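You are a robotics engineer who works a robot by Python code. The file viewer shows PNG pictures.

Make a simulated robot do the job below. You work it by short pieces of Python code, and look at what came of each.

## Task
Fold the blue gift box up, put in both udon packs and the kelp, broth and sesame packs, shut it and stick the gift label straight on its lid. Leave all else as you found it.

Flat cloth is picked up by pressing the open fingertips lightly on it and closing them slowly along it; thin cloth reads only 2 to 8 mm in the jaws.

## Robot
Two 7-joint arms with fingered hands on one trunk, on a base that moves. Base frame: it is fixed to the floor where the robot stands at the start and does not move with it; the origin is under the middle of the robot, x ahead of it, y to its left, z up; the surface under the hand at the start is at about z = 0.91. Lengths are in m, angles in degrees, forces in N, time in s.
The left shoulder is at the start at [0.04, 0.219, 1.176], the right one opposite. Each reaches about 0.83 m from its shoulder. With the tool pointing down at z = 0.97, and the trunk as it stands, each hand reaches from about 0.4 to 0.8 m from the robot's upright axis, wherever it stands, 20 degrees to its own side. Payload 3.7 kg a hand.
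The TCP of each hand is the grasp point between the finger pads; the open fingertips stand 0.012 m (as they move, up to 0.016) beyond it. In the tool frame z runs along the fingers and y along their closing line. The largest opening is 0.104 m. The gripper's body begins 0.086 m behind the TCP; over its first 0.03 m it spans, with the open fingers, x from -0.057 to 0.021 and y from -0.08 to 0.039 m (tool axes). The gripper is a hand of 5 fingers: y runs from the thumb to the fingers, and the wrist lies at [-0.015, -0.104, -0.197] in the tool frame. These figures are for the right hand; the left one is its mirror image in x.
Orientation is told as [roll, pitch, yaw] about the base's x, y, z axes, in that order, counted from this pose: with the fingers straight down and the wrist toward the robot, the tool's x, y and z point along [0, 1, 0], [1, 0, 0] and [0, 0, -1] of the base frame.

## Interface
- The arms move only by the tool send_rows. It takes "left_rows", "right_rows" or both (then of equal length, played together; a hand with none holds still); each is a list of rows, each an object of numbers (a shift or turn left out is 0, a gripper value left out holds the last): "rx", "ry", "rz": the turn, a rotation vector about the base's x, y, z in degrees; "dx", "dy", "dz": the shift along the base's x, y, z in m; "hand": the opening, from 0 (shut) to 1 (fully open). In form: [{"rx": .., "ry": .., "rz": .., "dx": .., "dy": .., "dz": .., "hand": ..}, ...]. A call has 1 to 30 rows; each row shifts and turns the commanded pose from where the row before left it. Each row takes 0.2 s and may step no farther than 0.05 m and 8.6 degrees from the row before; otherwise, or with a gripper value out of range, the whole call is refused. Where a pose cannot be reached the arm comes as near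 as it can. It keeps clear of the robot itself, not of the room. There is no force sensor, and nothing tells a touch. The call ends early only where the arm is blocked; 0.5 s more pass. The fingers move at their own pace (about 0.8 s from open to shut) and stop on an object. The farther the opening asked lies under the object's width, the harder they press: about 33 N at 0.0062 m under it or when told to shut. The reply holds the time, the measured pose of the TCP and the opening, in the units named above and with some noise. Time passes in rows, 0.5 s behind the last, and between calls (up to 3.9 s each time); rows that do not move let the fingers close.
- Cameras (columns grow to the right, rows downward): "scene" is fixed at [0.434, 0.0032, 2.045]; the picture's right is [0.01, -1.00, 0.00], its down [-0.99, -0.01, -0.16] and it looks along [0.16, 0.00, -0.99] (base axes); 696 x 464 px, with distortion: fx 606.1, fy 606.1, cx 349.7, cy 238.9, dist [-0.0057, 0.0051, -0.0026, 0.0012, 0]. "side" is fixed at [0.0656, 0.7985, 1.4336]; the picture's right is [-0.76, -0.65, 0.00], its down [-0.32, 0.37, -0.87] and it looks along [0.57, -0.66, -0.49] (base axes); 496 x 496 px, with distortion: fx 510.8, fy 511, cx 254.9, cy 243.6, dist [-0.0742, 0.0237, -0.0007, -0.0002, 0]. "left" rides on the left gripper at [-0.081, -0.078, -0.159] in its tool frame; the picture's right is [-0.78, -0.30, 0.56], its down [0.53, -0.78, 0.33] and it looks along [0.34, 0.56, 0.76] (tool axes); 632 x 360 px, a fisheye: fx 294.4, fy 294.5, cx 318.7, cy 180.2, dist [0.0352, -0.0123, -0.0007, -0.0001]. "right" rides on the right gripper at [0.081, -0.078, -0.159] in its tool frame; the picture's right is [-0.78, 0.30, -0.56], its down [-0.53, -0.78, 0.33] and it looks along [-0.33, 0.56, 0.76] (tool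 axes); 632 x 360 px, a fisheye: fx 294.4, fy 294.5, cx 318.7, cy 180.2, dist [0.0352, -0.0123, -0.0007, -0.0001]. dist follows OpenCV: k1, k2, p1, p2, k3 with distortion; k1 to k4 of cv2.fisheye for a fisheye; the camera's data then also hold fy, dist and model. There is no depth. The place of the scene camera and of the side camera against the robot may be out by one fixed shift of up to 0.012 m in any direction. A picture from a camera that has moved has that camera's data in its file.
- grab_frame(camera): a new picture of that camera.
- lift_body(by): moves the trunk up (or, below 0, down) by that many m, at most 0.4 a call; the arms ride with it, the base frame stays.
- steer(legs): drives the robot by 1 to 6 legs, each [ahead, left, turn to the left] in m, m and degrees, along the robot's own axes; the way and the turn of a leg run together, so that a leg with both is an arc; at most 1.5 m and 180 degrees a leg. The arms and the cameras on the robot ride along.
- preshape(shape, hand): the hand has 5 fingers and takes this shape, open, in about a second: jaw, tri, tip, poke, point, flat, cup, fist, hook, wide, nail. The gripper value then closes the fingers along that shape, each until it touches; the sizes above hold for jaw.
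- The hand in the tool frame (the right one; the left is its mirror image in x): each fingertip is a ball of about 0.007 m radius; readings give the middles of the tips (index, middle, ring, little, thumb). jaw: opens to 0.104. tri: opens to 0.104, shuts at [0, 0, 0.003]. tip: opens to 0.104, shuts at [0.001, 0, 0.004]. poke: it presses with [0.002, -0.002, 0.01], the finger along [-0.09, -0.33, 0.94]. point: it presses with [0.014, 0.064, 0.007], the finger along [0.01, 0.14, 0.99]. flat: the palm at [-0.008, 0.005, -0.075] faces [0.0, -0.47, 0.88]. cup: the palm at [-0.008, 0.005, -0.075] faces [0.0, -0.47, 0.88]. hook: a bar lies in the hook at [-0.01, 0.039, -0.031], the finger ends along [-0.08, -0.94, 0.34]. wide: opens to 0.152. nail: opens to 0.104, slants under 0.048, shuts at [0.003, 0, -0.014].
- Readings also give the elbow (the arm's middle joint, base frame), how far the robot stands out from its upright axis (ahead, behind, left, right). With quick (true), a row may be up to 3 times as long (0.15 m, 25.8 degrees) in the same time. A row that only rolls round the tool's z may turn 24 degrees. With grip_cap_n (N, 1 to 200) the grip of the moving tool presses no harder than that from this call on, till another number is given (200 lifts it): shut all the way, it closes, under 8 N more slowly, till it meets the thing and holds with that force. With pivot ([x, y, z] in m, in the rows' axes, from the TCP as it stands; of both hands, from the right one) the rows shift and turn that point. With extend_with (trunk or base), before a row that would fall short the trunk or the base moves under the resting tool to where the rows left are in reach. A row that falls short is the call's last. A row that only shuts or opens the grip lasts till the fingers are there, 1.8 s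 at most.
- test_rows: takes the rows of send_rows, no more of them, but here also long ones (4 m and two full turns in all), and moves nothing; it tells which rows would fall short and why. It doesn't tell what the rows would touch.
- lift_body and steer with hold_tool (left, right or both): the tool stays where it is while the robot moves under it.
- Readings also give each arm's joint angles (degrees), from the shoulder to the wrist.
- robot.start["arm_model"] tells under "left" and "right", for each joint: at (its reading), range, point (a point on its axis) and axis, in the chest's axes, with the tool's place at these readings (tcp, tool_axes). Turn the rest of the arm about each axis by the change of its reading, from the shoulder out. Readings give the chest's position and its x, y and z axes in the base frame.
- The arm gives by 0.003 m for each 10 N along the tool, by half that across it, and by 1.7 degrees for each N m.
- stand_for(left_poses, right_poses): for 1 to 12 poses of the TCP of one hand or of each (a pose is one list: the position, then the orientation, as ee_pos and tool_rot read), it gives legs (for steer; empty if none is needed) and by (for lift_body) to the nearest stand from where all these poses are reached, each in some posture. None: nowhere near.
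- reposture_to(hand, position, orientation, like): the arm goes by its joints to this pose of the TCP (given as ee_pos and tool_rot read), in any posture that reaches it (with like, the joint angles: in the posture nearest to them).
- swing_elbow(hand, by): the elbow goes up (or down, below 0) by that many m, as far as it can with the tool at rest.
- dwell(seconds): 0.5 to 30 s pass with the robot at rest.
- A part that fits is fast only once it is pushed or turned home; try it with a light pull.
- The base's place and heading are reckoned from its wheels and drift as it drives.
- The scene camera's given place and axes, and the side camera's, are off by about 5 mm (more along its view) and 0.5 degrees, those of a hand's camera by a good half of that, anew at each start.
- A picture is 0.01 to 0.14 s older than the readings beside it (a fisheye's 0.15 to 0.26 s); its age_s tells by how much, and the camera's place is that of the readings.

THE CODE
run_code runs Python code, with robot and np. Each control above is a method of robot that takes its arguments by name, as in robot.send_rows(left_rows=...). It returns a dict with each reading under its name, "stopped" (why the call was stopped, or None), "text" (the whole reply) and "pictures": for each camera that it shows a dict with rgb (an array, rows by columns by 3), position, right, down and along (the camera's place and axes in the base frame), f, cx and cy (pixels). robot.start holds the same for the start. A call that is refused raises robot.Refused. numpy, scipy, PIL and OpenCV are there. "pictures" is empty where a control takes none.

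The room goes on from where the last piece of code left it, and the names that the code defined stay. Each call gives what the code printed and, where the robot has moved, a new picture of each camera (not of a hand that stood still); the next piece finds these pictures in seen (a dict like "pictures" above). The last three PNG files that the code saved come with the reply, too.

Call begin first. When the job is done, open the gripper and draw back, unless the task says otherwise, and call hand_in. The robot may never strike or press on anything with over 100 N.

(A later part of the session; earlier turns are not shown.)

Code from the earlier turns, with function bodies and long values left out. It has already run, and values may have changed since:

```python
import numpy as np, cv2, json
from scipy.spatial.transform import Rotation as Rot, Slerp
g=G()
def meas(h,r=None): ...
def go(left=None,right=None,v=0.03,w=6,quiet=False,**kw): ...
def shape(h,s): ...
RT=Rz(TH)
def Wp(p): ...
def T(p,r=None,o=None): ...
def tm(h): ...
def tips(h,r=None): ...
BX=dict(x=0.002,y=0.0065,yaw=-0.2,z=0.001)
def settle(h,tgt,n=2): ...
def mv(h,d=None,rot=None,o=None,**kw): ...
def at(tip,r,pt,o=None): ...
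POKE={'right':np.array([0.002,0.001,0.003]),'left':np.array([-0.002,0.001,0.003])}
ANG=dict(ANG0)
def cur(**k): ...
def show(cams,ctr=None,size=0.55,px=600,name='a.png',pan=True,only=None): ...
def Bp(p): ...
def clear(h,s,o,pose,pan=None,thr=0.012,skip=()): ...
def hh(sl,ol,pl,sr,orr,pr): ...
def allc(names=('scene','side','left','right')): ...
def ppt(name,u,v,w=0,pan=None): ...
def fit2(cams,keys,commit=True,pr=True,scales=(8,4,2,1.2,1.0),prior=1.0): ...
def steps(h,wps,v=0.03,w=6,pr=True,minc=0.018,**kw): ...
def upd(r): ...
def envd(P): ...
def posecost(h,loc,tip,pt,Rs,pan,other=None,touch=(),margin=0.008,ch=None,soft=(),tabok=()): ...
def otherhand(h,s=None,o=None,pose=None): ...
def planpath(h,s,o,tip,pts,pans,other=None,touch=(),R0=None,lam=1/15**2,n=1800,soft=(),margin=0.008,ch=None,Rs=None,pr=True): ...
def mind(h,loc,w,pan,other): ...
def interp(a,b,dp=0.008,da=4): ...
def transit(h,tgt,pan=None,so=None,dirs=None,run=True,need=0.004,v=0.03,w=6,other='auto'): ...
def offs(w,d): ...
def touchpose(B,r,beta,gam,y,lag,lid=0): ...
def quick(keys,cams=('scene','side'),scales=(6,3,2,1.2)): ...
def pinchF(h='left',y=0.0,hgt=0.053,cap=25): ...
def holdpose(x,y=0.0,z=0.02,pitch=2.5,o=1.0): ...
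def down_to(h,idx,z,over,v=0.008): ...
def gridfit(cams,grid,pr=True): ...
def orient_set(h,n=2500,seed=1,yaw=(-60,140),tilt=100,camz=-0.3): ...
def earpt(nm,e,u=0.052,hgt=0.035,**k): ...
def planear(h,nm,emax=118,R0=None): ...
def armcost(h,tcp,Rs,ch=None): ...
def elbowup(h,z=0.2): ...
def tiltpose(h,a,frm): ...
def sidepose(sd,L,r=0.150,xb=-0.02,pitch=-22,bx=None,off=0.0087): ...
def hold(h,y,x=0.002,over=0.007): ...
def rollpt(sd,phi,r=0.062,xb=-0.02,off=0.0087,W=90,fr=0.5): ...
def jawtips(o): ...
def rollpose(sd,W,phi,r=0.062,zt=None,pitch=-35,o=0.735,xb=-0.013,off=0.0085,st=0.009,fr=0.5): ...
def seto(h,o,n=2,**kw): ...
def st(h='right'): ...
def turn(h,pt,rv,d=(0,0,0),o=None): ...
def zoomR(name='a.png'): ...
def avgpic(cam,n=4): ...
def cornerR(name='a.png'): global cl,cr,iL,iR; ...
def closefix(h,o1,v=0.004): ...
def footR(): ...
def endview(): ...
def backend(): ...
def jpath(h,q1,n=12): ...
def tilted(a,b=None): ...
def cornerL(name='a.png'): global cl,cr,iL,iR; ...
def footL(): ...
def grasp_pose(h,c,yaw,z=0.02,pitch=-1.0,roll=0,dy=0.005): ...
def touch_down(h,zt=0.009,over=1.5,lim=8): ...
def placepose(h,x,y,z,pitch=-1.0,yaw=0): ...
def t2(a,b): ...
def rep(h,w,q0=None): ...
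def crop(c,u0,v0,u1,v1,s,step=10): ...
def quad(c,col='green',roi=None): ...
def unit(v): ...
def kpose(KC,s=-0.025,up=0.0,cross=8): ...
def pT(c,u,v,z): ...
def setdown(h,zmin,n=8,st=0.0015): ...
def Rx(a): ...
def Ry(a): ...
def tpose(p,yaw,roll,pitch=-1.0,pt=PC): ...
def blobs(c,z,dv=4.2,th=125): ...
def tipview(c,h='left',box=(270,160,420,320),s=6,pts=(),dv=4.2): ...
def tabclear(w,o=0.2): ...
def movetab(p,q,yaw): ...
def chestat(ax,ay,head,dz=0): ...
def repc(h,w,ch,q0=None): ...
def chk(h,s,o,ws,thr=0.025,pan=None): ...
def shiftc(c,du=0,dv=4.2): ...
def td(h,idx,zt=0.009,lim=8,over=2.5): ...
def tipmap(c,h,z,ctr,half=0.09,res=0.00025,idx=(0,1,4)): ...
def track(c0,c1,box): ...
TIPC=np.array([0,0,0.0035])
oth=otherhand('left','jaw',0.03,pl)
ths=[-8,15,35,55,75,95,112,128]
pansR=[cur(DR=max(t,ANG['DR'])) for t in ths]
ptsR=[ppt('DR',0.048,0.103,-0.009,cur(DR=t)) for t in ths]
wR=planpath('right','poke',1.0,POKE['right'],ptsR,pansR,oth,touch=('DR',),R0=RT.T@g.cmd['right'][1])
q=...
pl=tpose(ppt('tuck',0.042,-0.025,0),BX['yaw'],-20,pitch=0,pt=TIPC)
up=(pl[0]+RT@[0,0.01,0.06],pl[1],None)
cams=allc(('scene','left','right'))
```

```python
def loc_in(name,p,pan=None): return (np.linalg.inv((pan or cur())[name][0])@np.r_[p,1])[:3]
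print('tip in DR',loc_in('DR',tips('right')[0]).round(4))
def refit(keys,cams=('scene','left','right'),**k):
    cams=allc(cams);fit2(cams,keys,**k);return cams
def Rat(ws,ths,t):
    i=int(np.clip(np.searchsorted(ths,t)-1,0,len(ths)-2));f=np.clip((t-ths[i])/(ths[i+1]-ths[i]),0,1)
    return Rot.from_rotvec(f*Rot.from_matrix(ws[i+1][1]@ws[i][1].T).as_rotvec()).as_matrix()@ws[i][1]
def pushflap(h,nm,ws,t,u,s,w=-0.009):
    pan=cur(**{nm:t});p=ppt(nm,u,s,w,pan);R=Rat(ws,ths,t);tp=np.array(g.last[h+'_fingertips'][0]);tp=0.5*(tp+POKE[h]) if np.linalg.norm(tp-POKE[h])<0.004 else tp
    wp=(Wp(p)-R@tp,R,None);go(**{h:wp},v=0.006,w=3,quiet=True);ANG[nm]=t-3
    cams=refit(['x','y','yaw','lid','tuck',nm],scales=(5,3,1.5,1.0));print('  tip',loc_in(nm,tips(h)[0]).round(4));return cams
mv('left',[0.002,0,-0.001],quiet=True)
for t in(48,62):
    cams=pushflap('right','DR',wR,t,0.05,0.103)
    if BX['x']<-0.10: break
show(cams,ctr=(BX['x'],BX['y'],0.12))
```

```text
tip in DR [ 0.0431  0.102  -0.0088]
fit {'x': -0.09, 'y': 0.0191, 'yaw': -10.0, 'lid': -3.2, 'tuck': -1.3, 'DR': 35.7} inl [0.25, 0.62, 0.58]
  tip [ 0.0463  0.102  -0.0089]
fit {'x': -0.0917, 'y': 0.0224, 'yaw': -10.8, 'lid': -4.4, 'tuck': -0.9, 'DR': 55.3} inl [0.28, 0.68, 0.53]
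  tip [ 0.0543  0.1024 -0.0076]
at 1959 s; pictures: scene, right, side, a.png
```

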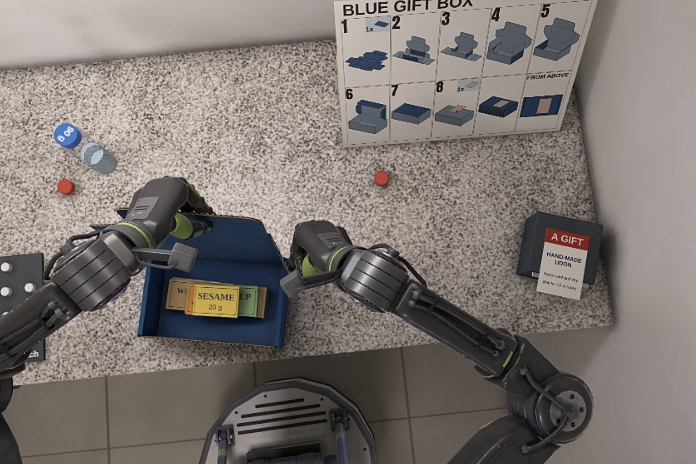

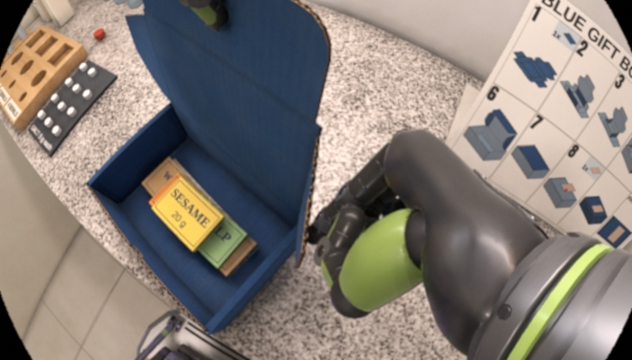

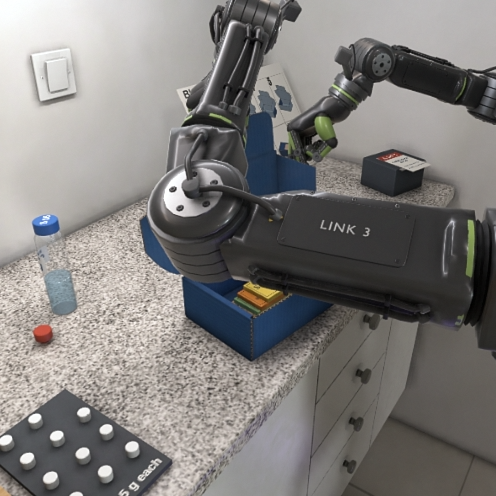

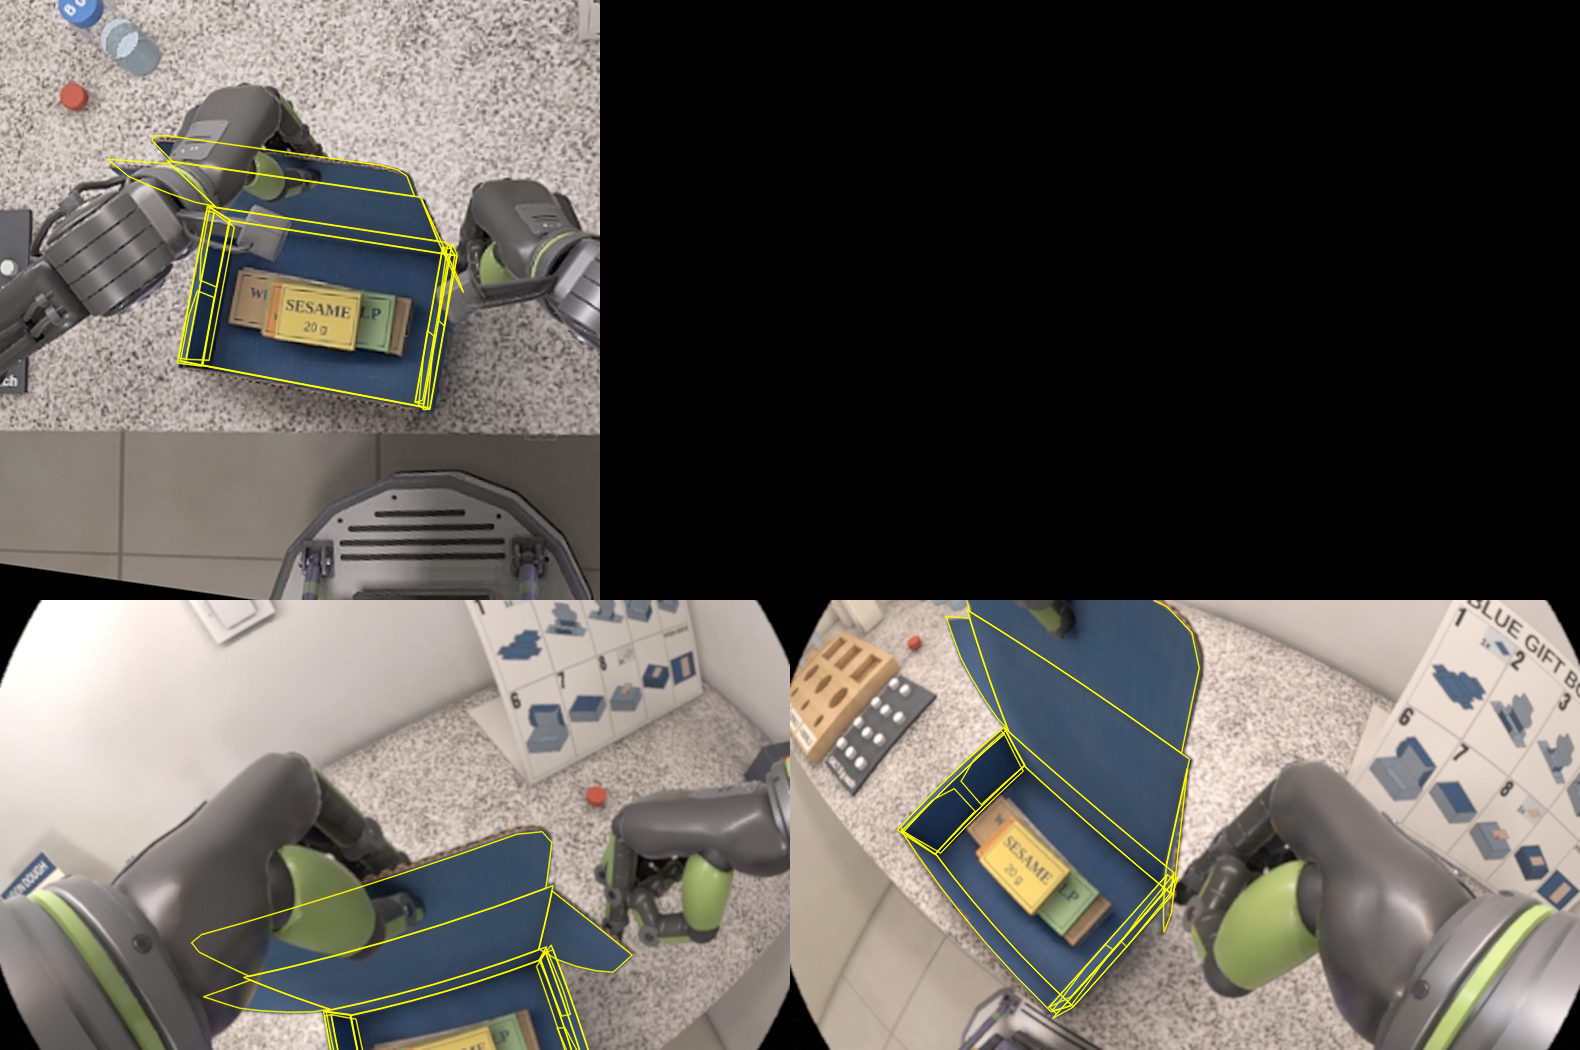

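```python
for t in(75,90,105,118):
    cams=pushflap('right','DR',wR,t,0.051,0.103)
    if BX['x']<-0.105: break
show(cams,ctr=(BX['x'],BX['y'],0.12))
```

```text
fit {'x': -0.0944, 'y': 0.0221, 'yaw': -10.0, 'lid': -5.3, 'tuck': -0.0, 'DR': 76.6} inl [0.29, 0.55, 0.6]
  tip [ 0.0541  0.1032 -0.0115]
fit {'x': -0.0973, 'y': 0.0193, 'yaw': -8.3, 'lid': -7.0, 'tuck': 1.8, 'DR': 92.6} inl [0.3, 0.57, 0.58]
  tip [ 0.0516  0.101  -0.0119]
fit {'x': -0.0975, 'y': 0.0182, 'yaw': -7.7, 'lid': -7.6, 'tuck': 5.1, 'DR': 106.5} inl [0.25, 0.54, 0.44]
  tip [ 0.051   0.1024 -0.0127]
fit {'x': -0.1003, 'y': 0.0181, 'yaw': -7.3, 'lid': -7.9, 'tuck': 4.2, 'DR': 120.6} inl [0.28, 0.56, 0.53]
  tip [ 0.0491  0.1035 -0.0126]
at 1963 s; pictures: scene, right, side, a.png
```

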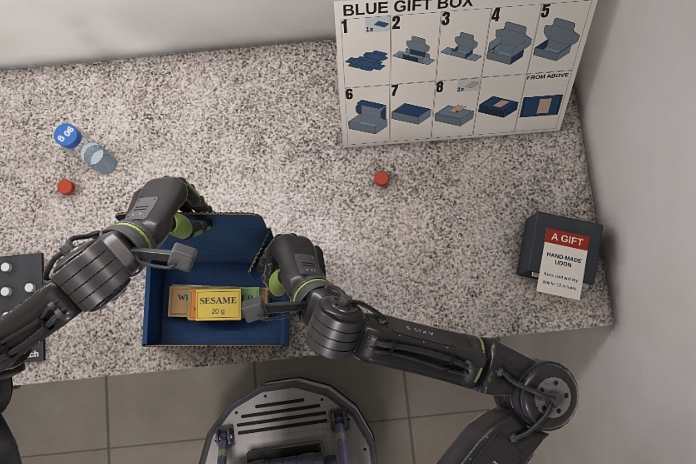

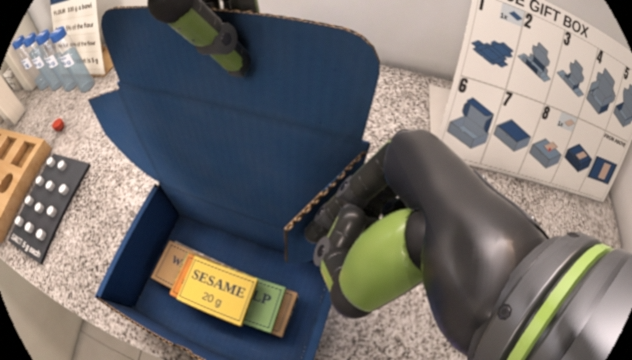

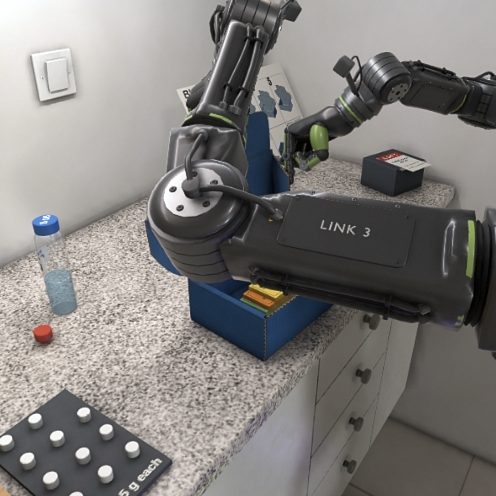

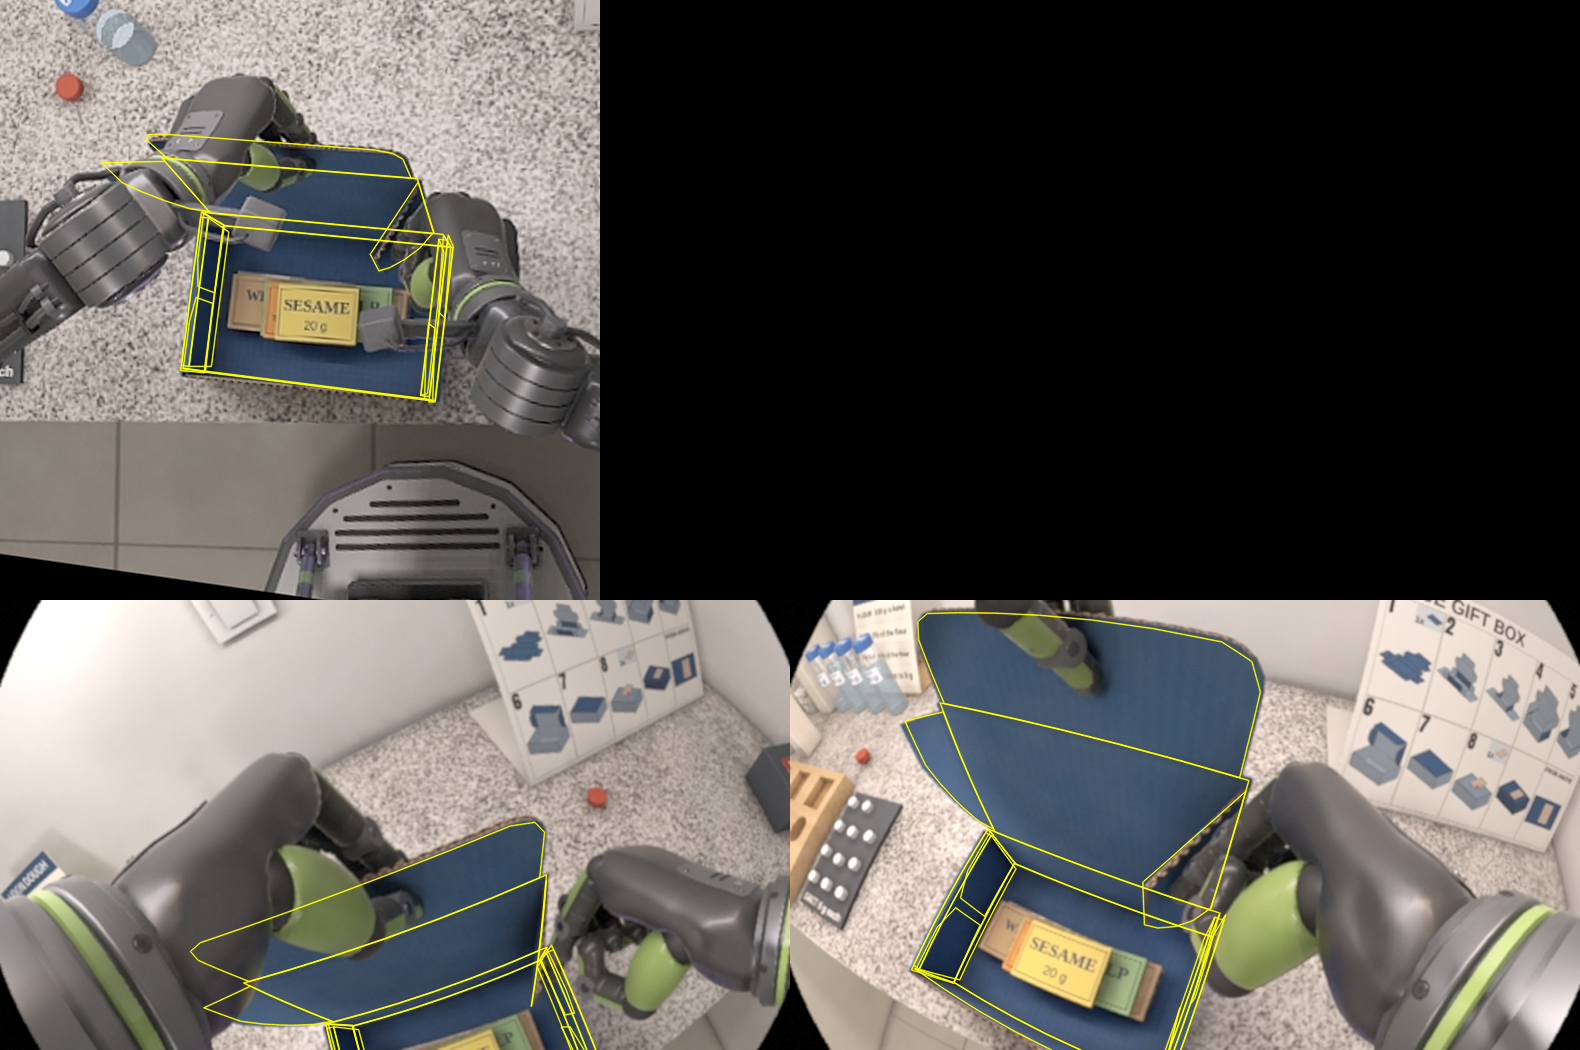

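```python
cams=pushflap('right','DR',wR,123,0.051,0.103)
def backoff(h,nm,ws,ts,u=0.051,s=0.103):
    go(**{h:[(Wp(ppt(nm,u,s,-0.009,cur(**{nm:t})))-Rat(ws,ths,t)@POKE[h],Rat(ws,ths,t),None) for t in ts]},v=0.006,w=3,quiet=True)
backoff('right','DR',wR,[105,90,70,60])
ANG['DR']=92;cams=refit(['x','y','yaw','lid','tuck','DR'])
upd(robot.dwell(seconds=3));cams=refit(['x','y','yaw','lid','tuck','DR'])
show(cams,ctr=(BX['x'],BX['y'],0.12))
```

```text
fit {'x': -0.101, 'y': 0.0187, 'yaw': -7.0, 'lid': -8.0, 'tuck': 3.7, 'DR': 123.6} inl [0.29, 0.56, 0.56]
  tip [ 0.0484  0.103  -0.0116]
fit {'x': -0.1028, 'y': 0.0096, 'yaw': -3.3, 'lid': -8.1, 'tuck': 4.5, 'DR': 89.4} inl [0.27, 0.36, 0.5]
fit {'x': -0.1023, 'y': 0.0106, 'yaw': -3.7, 'lid': -8.1, 'tuck': 4.6, 'DR': 84.2} inl [0.27, 0.57, 0.53]
at 1969 s; pictures: scene, right, side, a.png
```

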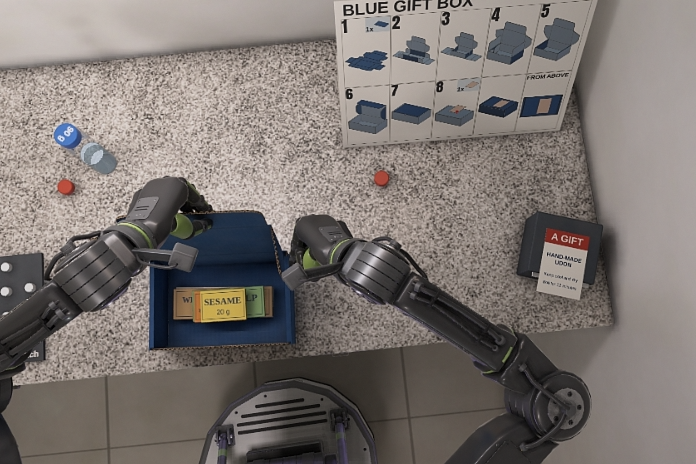

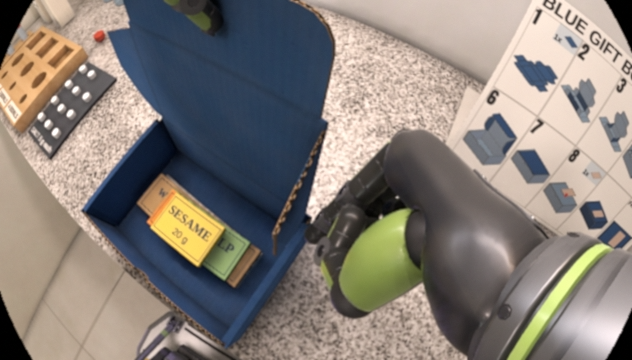

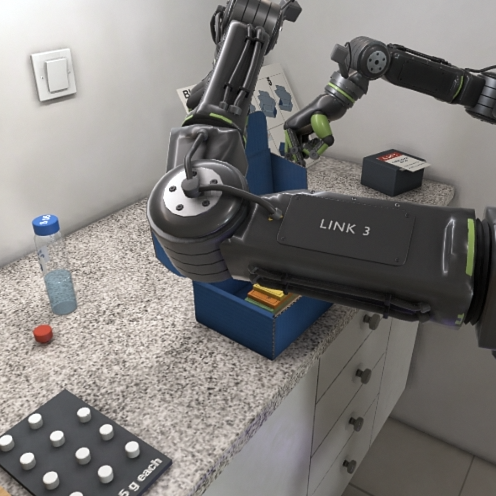

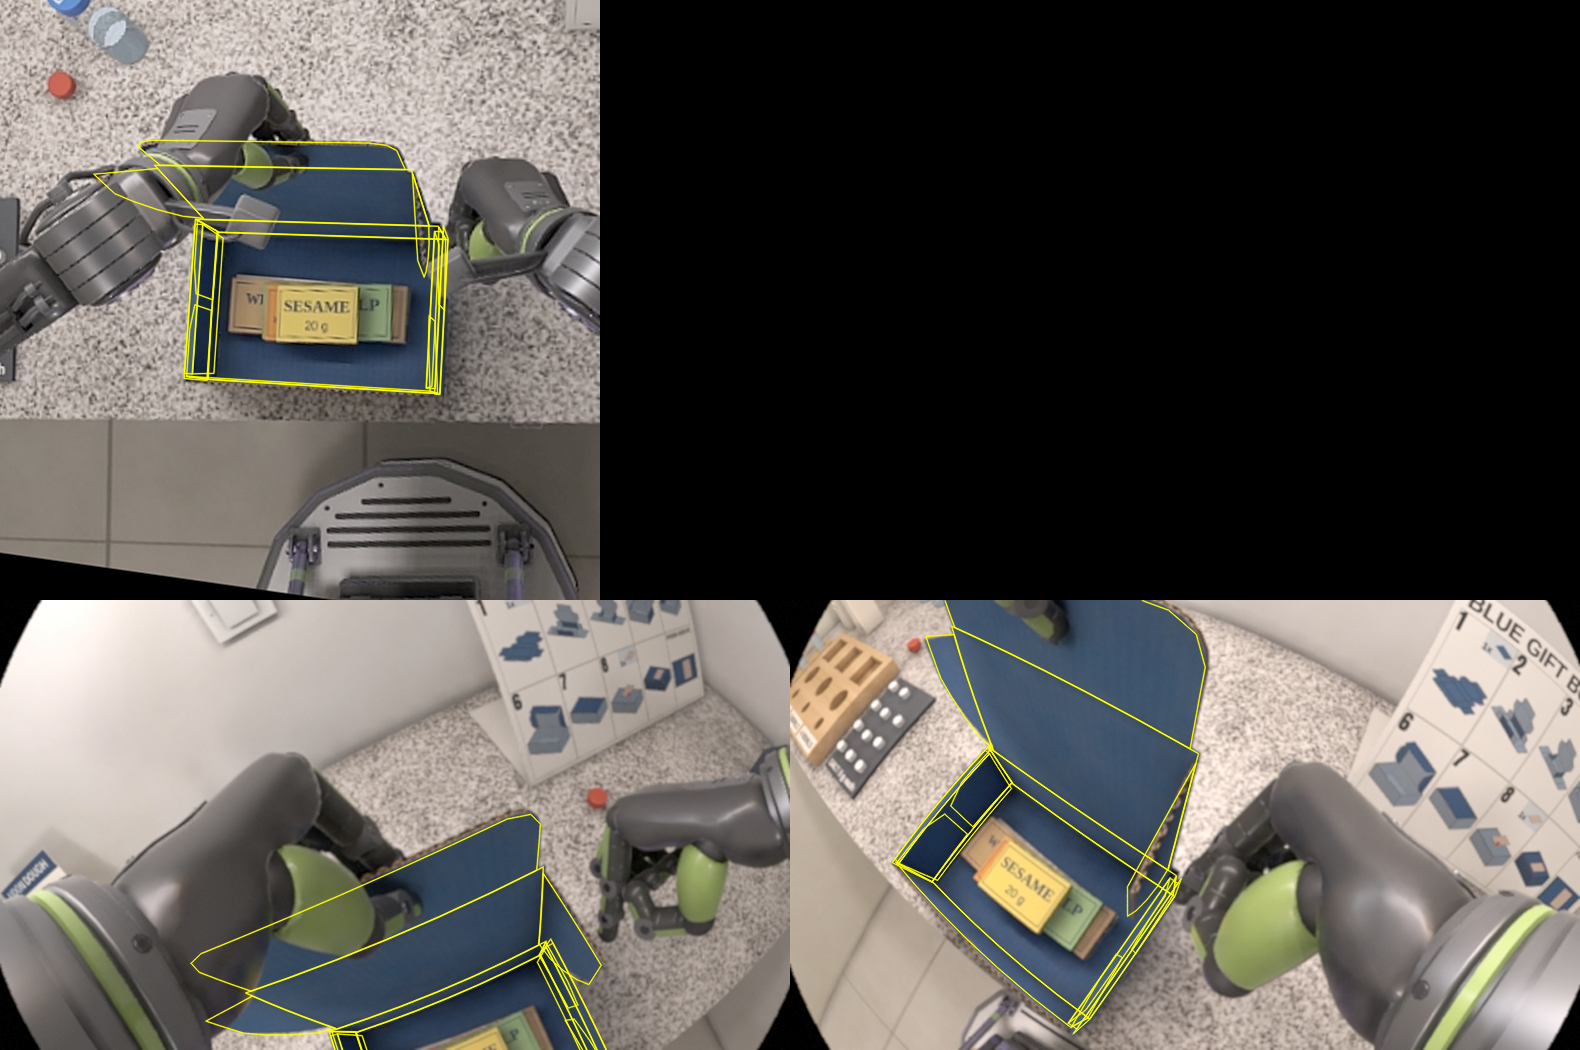

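```python
for t in(90,110,124,137):
    cams=pushflap('right','DR',wR,t,0.051,0.103)
upd(robot.dwell(seconds=2))
backoff('right','DR',wR,[120,100,80,65])
ANG['DR']=100;cams=refit(['x','y','yaw','lid','tuck','DR'])
upd(robot.dwell(seconds=5));cams=refit(['x','y','yaw','lid','tuck','DR'])
upd(robot.dwell(seconds=10));cams=refit(['x','y','yaw','lid','tuck','DR'])
show(cams,ctr=(BX['x'],BX['y'],0.12))
```

```text
fit {'x': -0.1005, 'y': 0.0113, 'yaw': -3.8, 'lid': -7.5, 'tuck': 4.1, 'DR': 91.0} inl [0.29, 0.64, 0.56]
  tip [ 0.0491  0.1029 -0.0118]
fit {'x': -0.1012, 'y': 0.0118, 'yaw': -3.9, 'lid': -8.1, 'tuck': 5.5, 'DR': 110.9} inl [0.25, 0.65, 0.55]
  tip [ 0.049   0.1033 -0.0111]
fit {'x': -0.1002, 'y': 0.0112, 'yaw': -3.8, 'lid': -8.3, 'tuck': 7.0, 'DR': 124.5} inl [0.28, 0.61, 0.44]
  tip [ 0.0513  0.1031 -0.0133]
fit {'x': -0.0973, 'y': 0.0108, 'yaw': -3.2, 'lid': -7.0, 'tuck': 6.1, 'DR': 137.7} inl [0.28, 0.6, 0.55]
  tip [ 0.0501  0.1025 -0.0119]
fit {'x': -0.0941, 'y': 0.0089, 'yaw': -3.0, 'lid': -5.9, 'tuck': 5.6, 'DR': 102.8} inl [0.27, 0.51, 0.52]
fit {'x': -0.0921, 'y': 0.0081, 'yaw': -3.0, 'lid': -5.3, 'tuck': 5.1, 'DR': 102.7} inl [0.29, 0.48, 0.53]
fit {'x': -0.0921, 'y': 0.0083, 'yaw': -3.1, 'lid': -5.1, 'tuck': 5.1, 'DR': 102.7} inl [0.29, 0.5, 0.53]
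at 1994 s; pictures: scene, right, side, a.png
```

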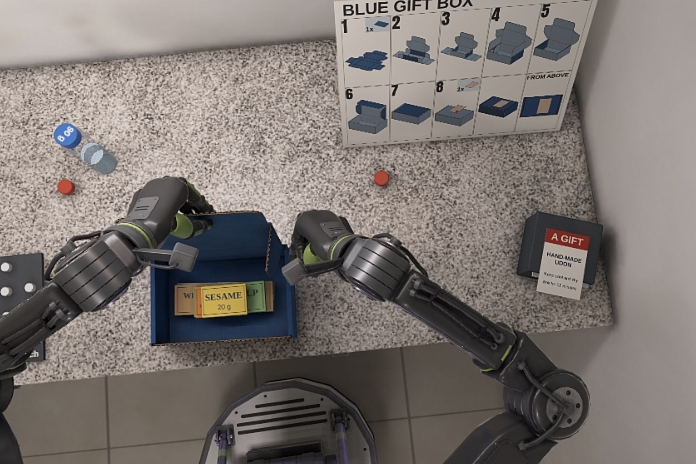

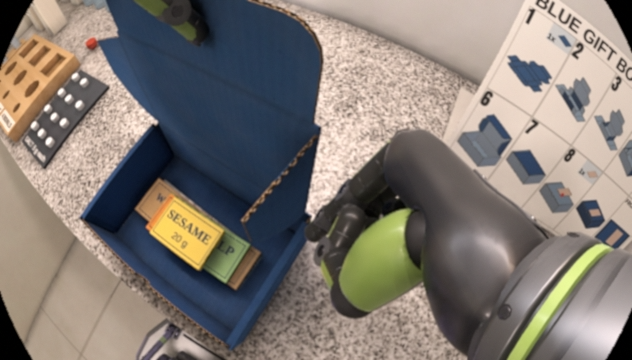

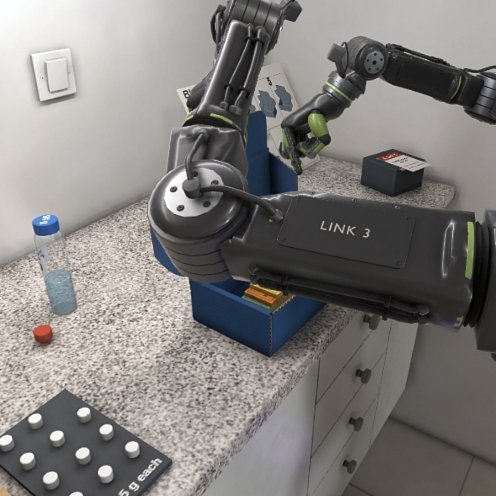

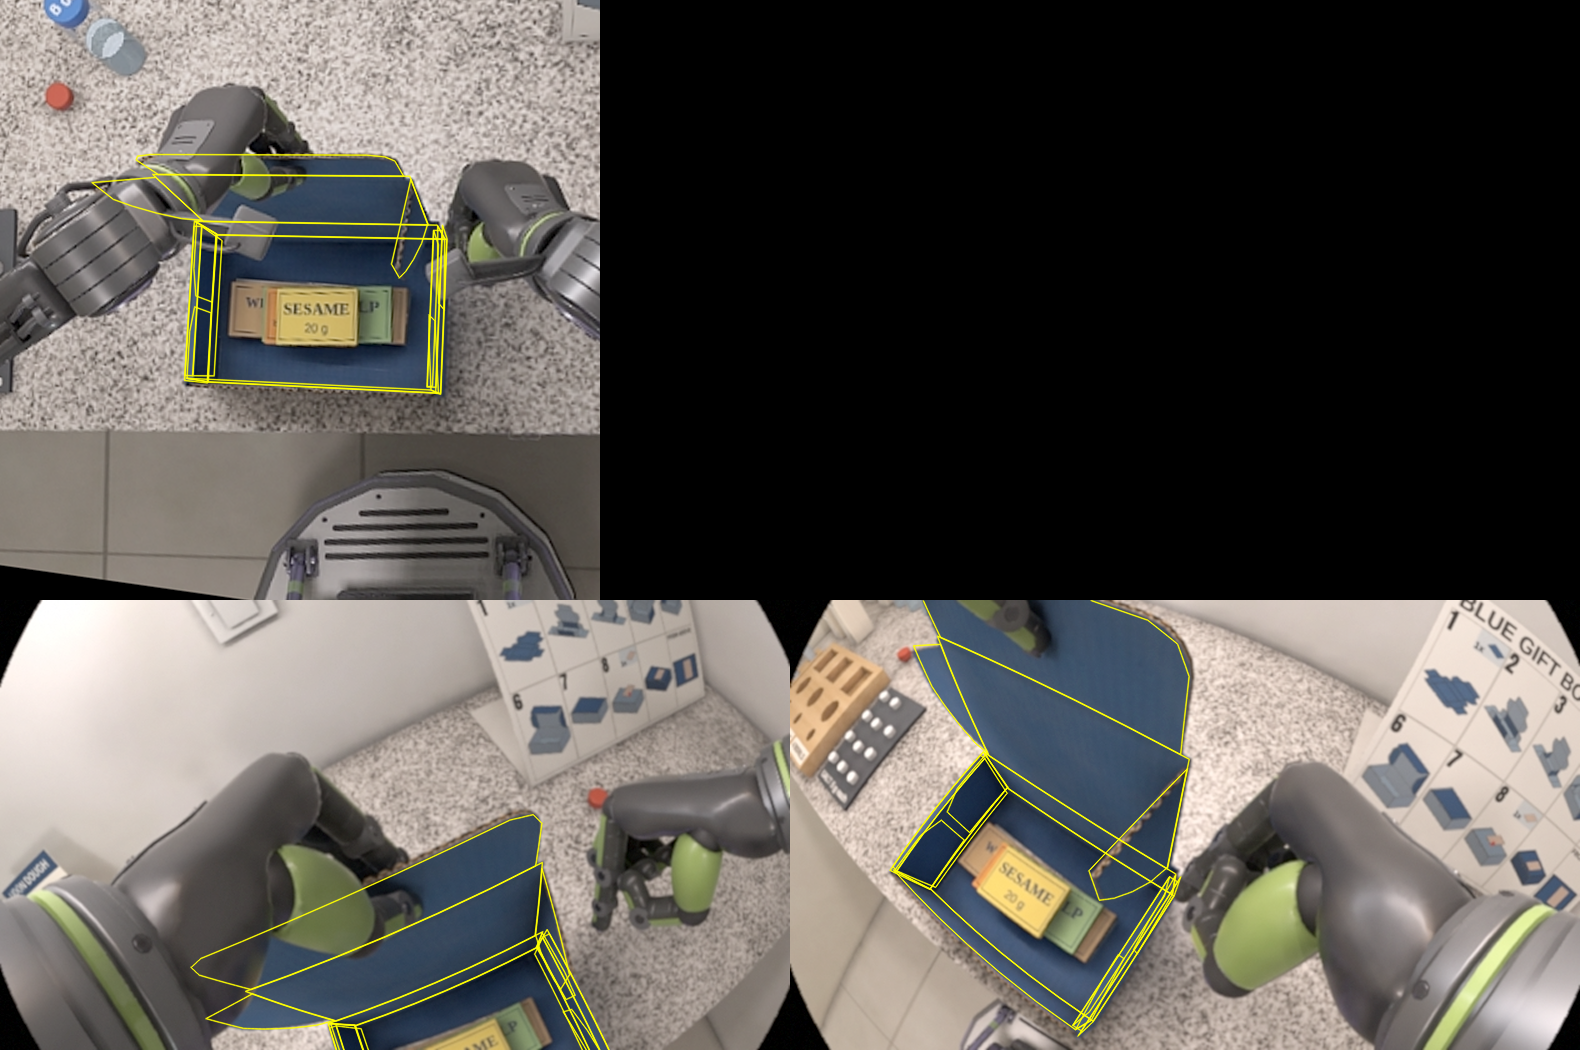

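```python
oth=otherhand('left')
tn=[116,102,92,84]
ptsN=[ppt('DR',0.054,0.108,0.009,cur(DR=t)) for t in tn]
wN=planpath('right','poke',1.0,POKE['right'],ptsN,[cur(DR=min(t,102.7)) for t in tn],oth,touch=('DR',),R0=RT.T@g.cmd['right'][1])
print([hh('jaw',0.03,meas('left'),'poke',1.0,w) for w in wN])
transit('right',wN[0],so=('poke',1.0),need=0.005,v=0.015)
steps('right',wN[1:],v=0.004,pr=False)
ANG['DR']=86;cams=refit(['x','y','yaw','lid','tuck','DR'])
steps('right',wN[1::-1],v=0.005,pr=False)
ANG['DR']=93;cams=refit(['x','y','yaw','lid','tuck','DR']);show(cams,ctr=(BX['x'],BX['y'],0.12))
```

```text
[ -8. -18.  13.] c0.0 {}
[ -7. -19.  13.] c0.0 {'DR': 'idx3:1 idx2:3'}
[ -8. -18.  13.] c0.0 {'DR': 'idx3:1 idx2:3'}
[ -7. -18.  13.] c0.0 {'DR': 'idx3:1 idx2:3'}
[(39, 'th2', 'idx1'), (52, 'th2', 'idx1'), (60, 'th3', 'idx1'), (67, 'th3', 'idx1')]
transit right (0, 0, 0) (-0.04, 0, 0.06) arm [0.254 0.255] [ 89.  39. -83. 128.  38. -89.  74.]
fit {'x': -0.0903, 'y': 0.0086, 'yaw': -3.1, 'lid': -5.1, 'tuck': 6.8, 'DR': 87.9} inl [0.24, 0.52, 0.47]
fit {'x': -0.0893, 'y': 0.0086, 'yaw': -2.9, 'lid': -4.7, 'tuck': 6.6, 'DR': 92.3} inl [0.27, 0.63, 0.42]
at 2006 s; pictures: scene, right, side, a.png
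```

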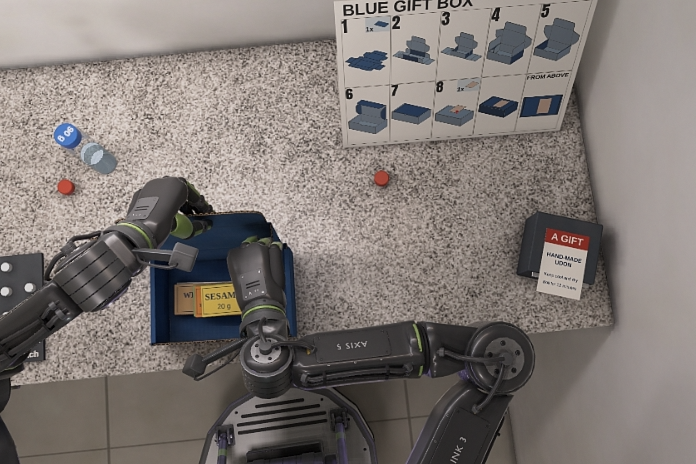

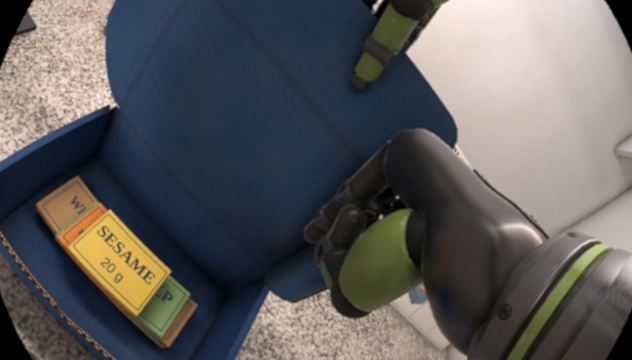

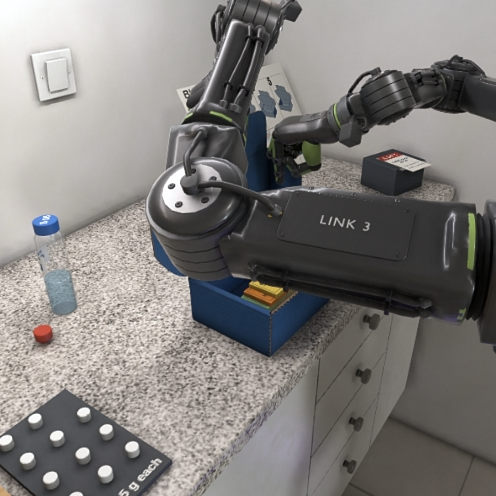

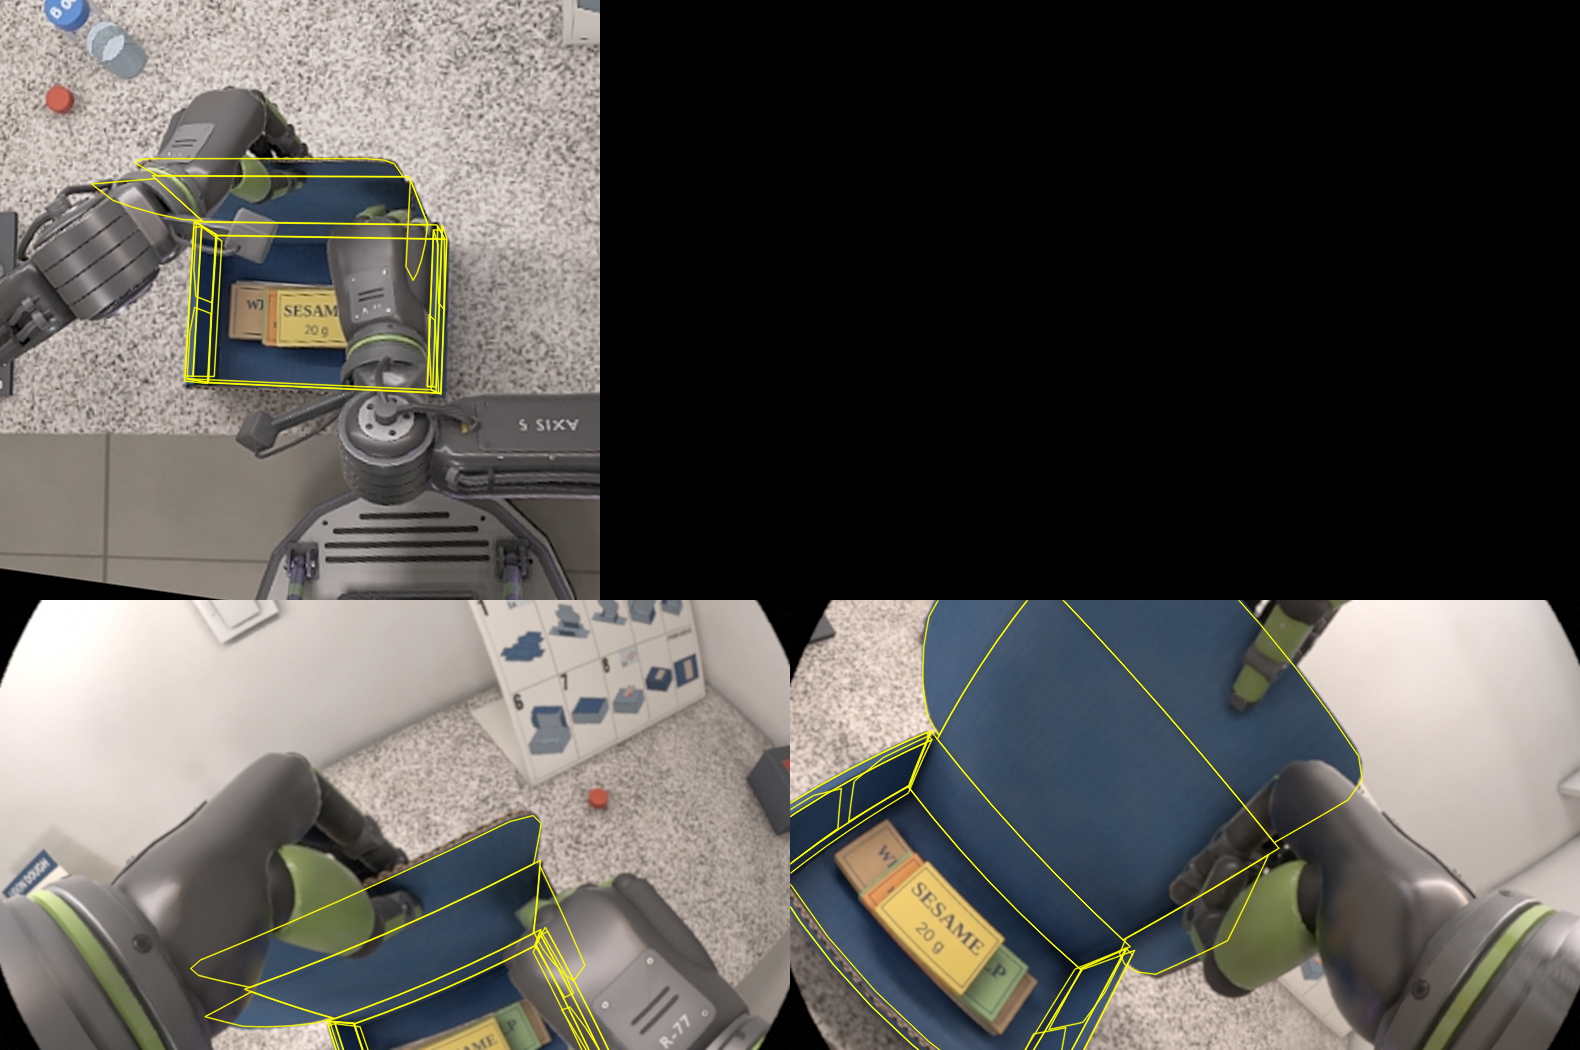

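```python
mv('right',[-0.05,0,0.01],quiet=True,v=0.012)
steps('right',[at(POKE['right'],[0,-20,10],[-0.16,-0.12,0.16])],pr=False)
seto('left',0.4,n=3,grip_cap_n=200)
mv('left',[0,0.01,0.06],quiet=True,v=0.015)
steps('left',[T([-0.08,0.15,0.35],[-20,0,-5],None),T([-0.12,0.28,0.24],[-15,0,-15],None)],pr=False)
shape('left','poke')
cams=refit(['x','y','yaw','lid','tuck','DR','DL'])
pF=[Bp([-0.077-0.009-d,0.0,0.025]) for d in(0.012,0,-0.042)]
wF=[at(POKE['right'],[0,-35,10],p) for p in pF]
print([clear('right','poke',1.0,w,cur(),0.012) for w in wF[:2]]);print(repc('right',wF[0],None))
```

```text
STOPPED: right hand out of reach, approached as far as the arm can: row 2 (row 2: joint 4 at its end (1 is at the shoulder); short by 0.022 m and 2.0 degrees)
t: 2007.8
left_ee_pos: [0.6103, 0.2231, 1.1846]
left_tool_rot: [-20.0, -0.2, 1.3]
left_gripper_width: 0.0
left_shape: jaw
left_fingertips: [[-0.0062, 0.0016, 0.004], [0.0102, 0.0019, 0.004], [0.0277, 0.0011, 0.0001], [0.043, 0.0006, -0.0127], [-0.0009, -0.0099, 0.0029]]
left_joint angles: [87.4, 15.5, -60.4, 88.3, 61.0, -84.8, 65.1]
left_elbow: [0.3617, 0.5231, 1.2282]
right_ee_pos: [0.4899, 0.1324, 1.0956]
right_tool_rot: [-4.3, -19.2, 18.6]
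right_gripper_width: 0.0
right_shape: poke
right_fingertips: [[0.0026, 0.0012, 0.0023], [-0.0094, -0.0038, -0.0468], [-0.0255, -0.0065, -0.055], [-0.039,
Traceback (most recent call last):
  File "code234", line 2, in <module>
    steps('right',[at(POKE['right'],[0,-20,10],[-0.16,-0.12,0.16])],pr=False)
    ~~~~~^^^^^^^^^^^^^^^^^^^^^^^^^^^^^^^^^^^^^^^^^^^^^^^^^^^^^^^^^^^^^^^^^^^^
  File "code46", line 10, in steps
    go(**{h:wp},v=v,w=w,quiet=True,**kw);c=armclear(h)
    ~~^^^^^^^^^^^^^^^^^^^^^^^^^^^^^^^^^^
  File "code4", line 53, in go
    print(r['text'][:600]); sync(rows.keys()); raise RuntimeError('stopped')
                                               ^^^^^^^^^^^^^^^^^^^^^^^^^^^^^
RuntimeError: stopped
at 2008 s; pictures: scene, right, side
```

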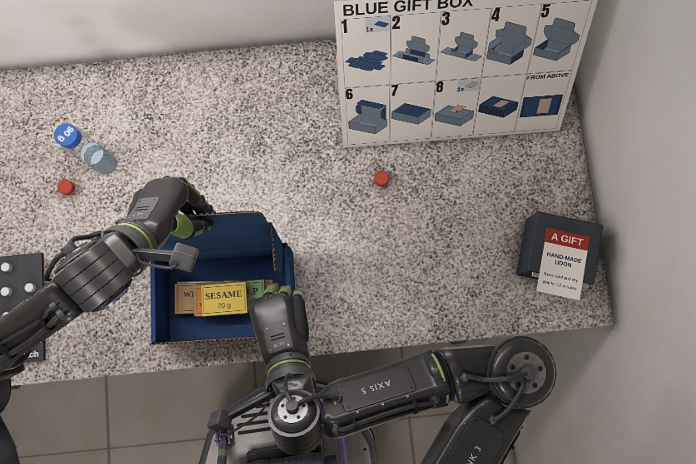

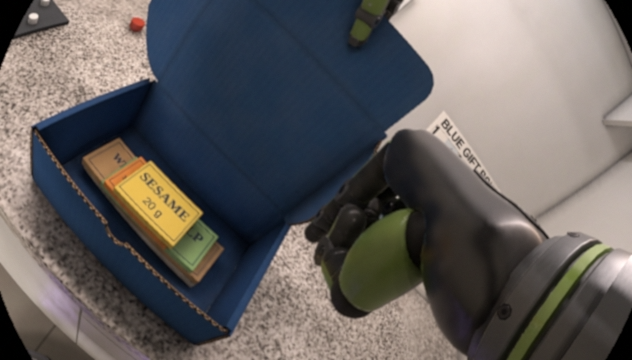

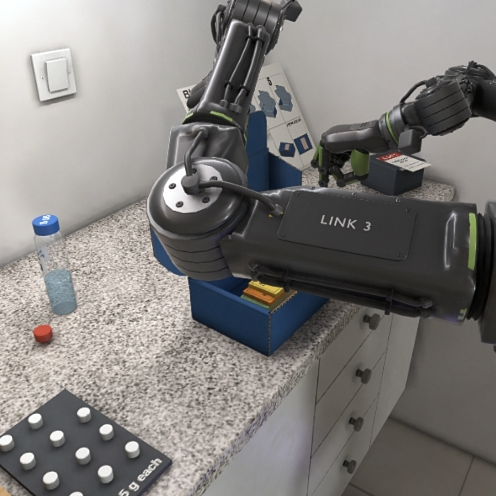

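```python
steps('right',[at(POKE['right'],[5,-5,25],[-0.12,-0.14,0.17])],pr=False)
seto('left',0.4,n=3,grip_cap_n=200)
mv('left',[0,0.01,0.06],quiet=True,v=0.015)
steps('left',[T([-0.03,0.18,0.34],[-20,0,-5],None),T([-0.05,0.30,0.26],[-15,0,-15],None)],pr=False)
shape('left','poke')
cams=refit(['x','y','yaw','lid','tuck','DR','DL'])
pF=[Bp([-0.077-0.009-d,0.0,0.028]) for d in(0.012,0)]
wF=planpath('right','poke',1.0,POKE['right'],pF,[cur()]*2,otherhand('left'),touch=('F',),R0=RT.T@g.cmd['right'][1])
print(repc('right',wF[0],None))
```

```text
fit {'x': -0.0885, 'y': 0.0072, 'yaw': -1.7, 'lid': -3.6, 'tuck': 5.2, 'DR': 93.4, 'DL': 0.8} inl [0.41, 0.49, 0.54]
[ 29.  14. -71.] c0.5 {}
[ 29.  13. -71.] c0.5 {'F': 'idx3:1 idx2:4'}
(array([  56.,   20.,  -84.,  126.,   30., -114.,  171.]), 0.0422, 'E', array([-0.24 , -0.293,  0.154]), 'W', array([-0.289, -0.009,  0.209]), {})
at 2018 s; pictures: scene, right, left, side
```

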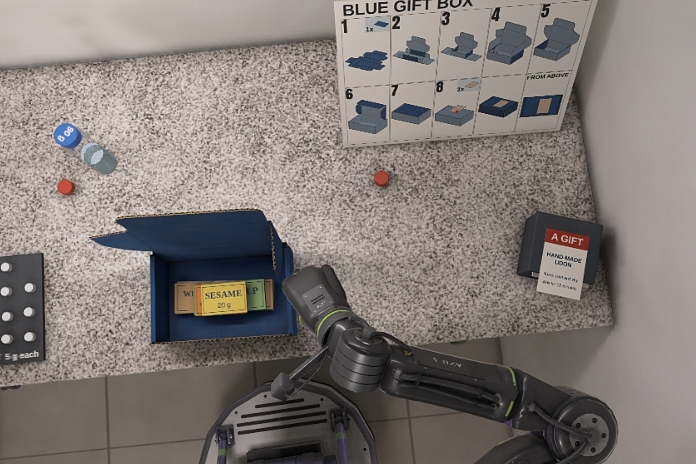

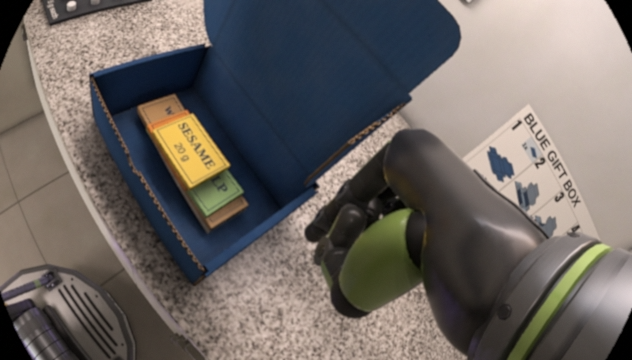

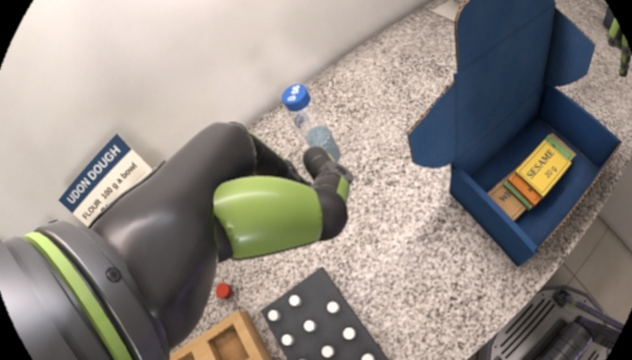

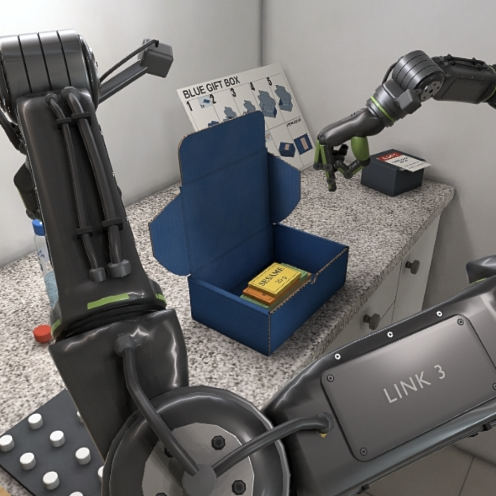

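```python
p=Bp([-0.077-0.009,0.0,0.045])
for r in([0,0,45],[15,0,45],[0,-15,45],[0,-15,70],[-15,0,80],[0,0,20],[20,-10,30],[0,-25,60],[-10,-20,80]):
    w=at(POKE['right'],r,p);x=repc('right',w,None);print(r,x[0],x[1],x[3],clear('right','poke',1.0,w,cur(),0.01))
```

```text
[0, 0, 45] [ 73.  35. -89. 128.  44. -69.  55.] 0.0 [-0.233 -0.37   0.241] {'F': 'mid2:-6 mid3:-6 idx2:-4'}
[15, 0, 45] [ 70.  42. -85. 123.  57. -54.  48.] 0.0001 [-0.256 -0.401  0.236] {'F': 'idx2:-8 idx3:-4 mid2:-3'}
[0, -15, 45] [ 63.  42. -88. 135.  21. -60.  60.] 0.0 [-0.269 -0.404  0.209] {'F': 'mid2:-4 mid3:-2 ring3:1'}
[0, -15, 70] [ 69.  47. -89. 125.  54. -36.  19.] 0.0001 [-0.276 -0.425  0.238] {'F': 'mid2:-6 mid3:-6 idx3:1'}
[-15, 0, 80] [ 75.  37. -91. 127.  51. -56.  15.] 0.0 [-0.236 -0.381  0.254] {'F': 'mid2:-2 mid1:-2 mid3:0'}
[0, 0, 20] [ 72.  27. -90. 130.  36. -89.  83.] 0.0 [-0.216 -0.331  0.233] {'F': 'idx2:-7 mid2:-5 mid3:-4'}
[20, -10, 30] [ 60.  46. -84. 132.  29. -52.  73.] 0.0 [-0.287 -0.422  0.206] {'F': 'mid2:-8 mid3:-8 idx2:-7'}
[0, -25, 60] [ 57.  51. -86. 131.  23. -33.  44.] 0.0 [-0.308 -0.441  0.206] {'F': 'mid2:-4 mid3:-2 ring3:1'}
[-10, -20, 80] [ 68.  50. -93. 127.  48. -27.  12.] 0.0 [-0.285 -0.435  0.239] {'F': 'mid2:-1 mid3:-1 idx3:1'}
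at 2018 s; pictures: none, as the robot has not moved
```

```python
r=[-20,-20,78]
wF=[at(POKE['right'],r,Bp([-0.086-d,0.0,0.052])) for d in(0.012,0,-0.04)]
print([clear('right','poke',1.0,w,cur(),0.01) for w in wF[:2]])
transit('right',wF[0],so=('poke',1.0),need=0.006,v=0.02)
go(right=wF[1:],v=0.005)
mv('right',[-0.015,0,0],quiet=True)
steps('right',[at(POKE['right'],[-10,-15,65],[-0.16,-0.03,0.13]),at(POKE['right'],[5,-5,25],[-0.10,-0.2,0.22])],pr=False)
BX['x']+=0.04;cams=refit(['x','y','yaw','F','lid','tuck','DR','DL'],cams=('scene','side','left','right'));show(cams,ctr=(BX['x'],BX['y'],0.12))
```

```text
[{}, {'F': 'idx3:2 idx2:7 mid2:8'}]
transit right (0, 0, 0) (0, 0, 0.04) arm [0.155 0.211] [ 63.  50. -89. 137.  22. -41.  28.]
right pos [0.4678 0.2357 0.9646] rot [-20.1, -19.8, 84.2] err mm [-0.9  0.6 -0.3] [-0.2 -0.1 -0.4] w 0.0
fit {'x': -0.0481, 'y': 0.0031, 'yaw': -4.2, 'F': 90.5, 'lid': -4.5, 'tuck': 4.6, 'DR': 91.4, 'DL': -2.5} inl [0.48, 0.88, 0.44, 0.59]
at 2030 s; pictures: scene, right, side, a.png
```

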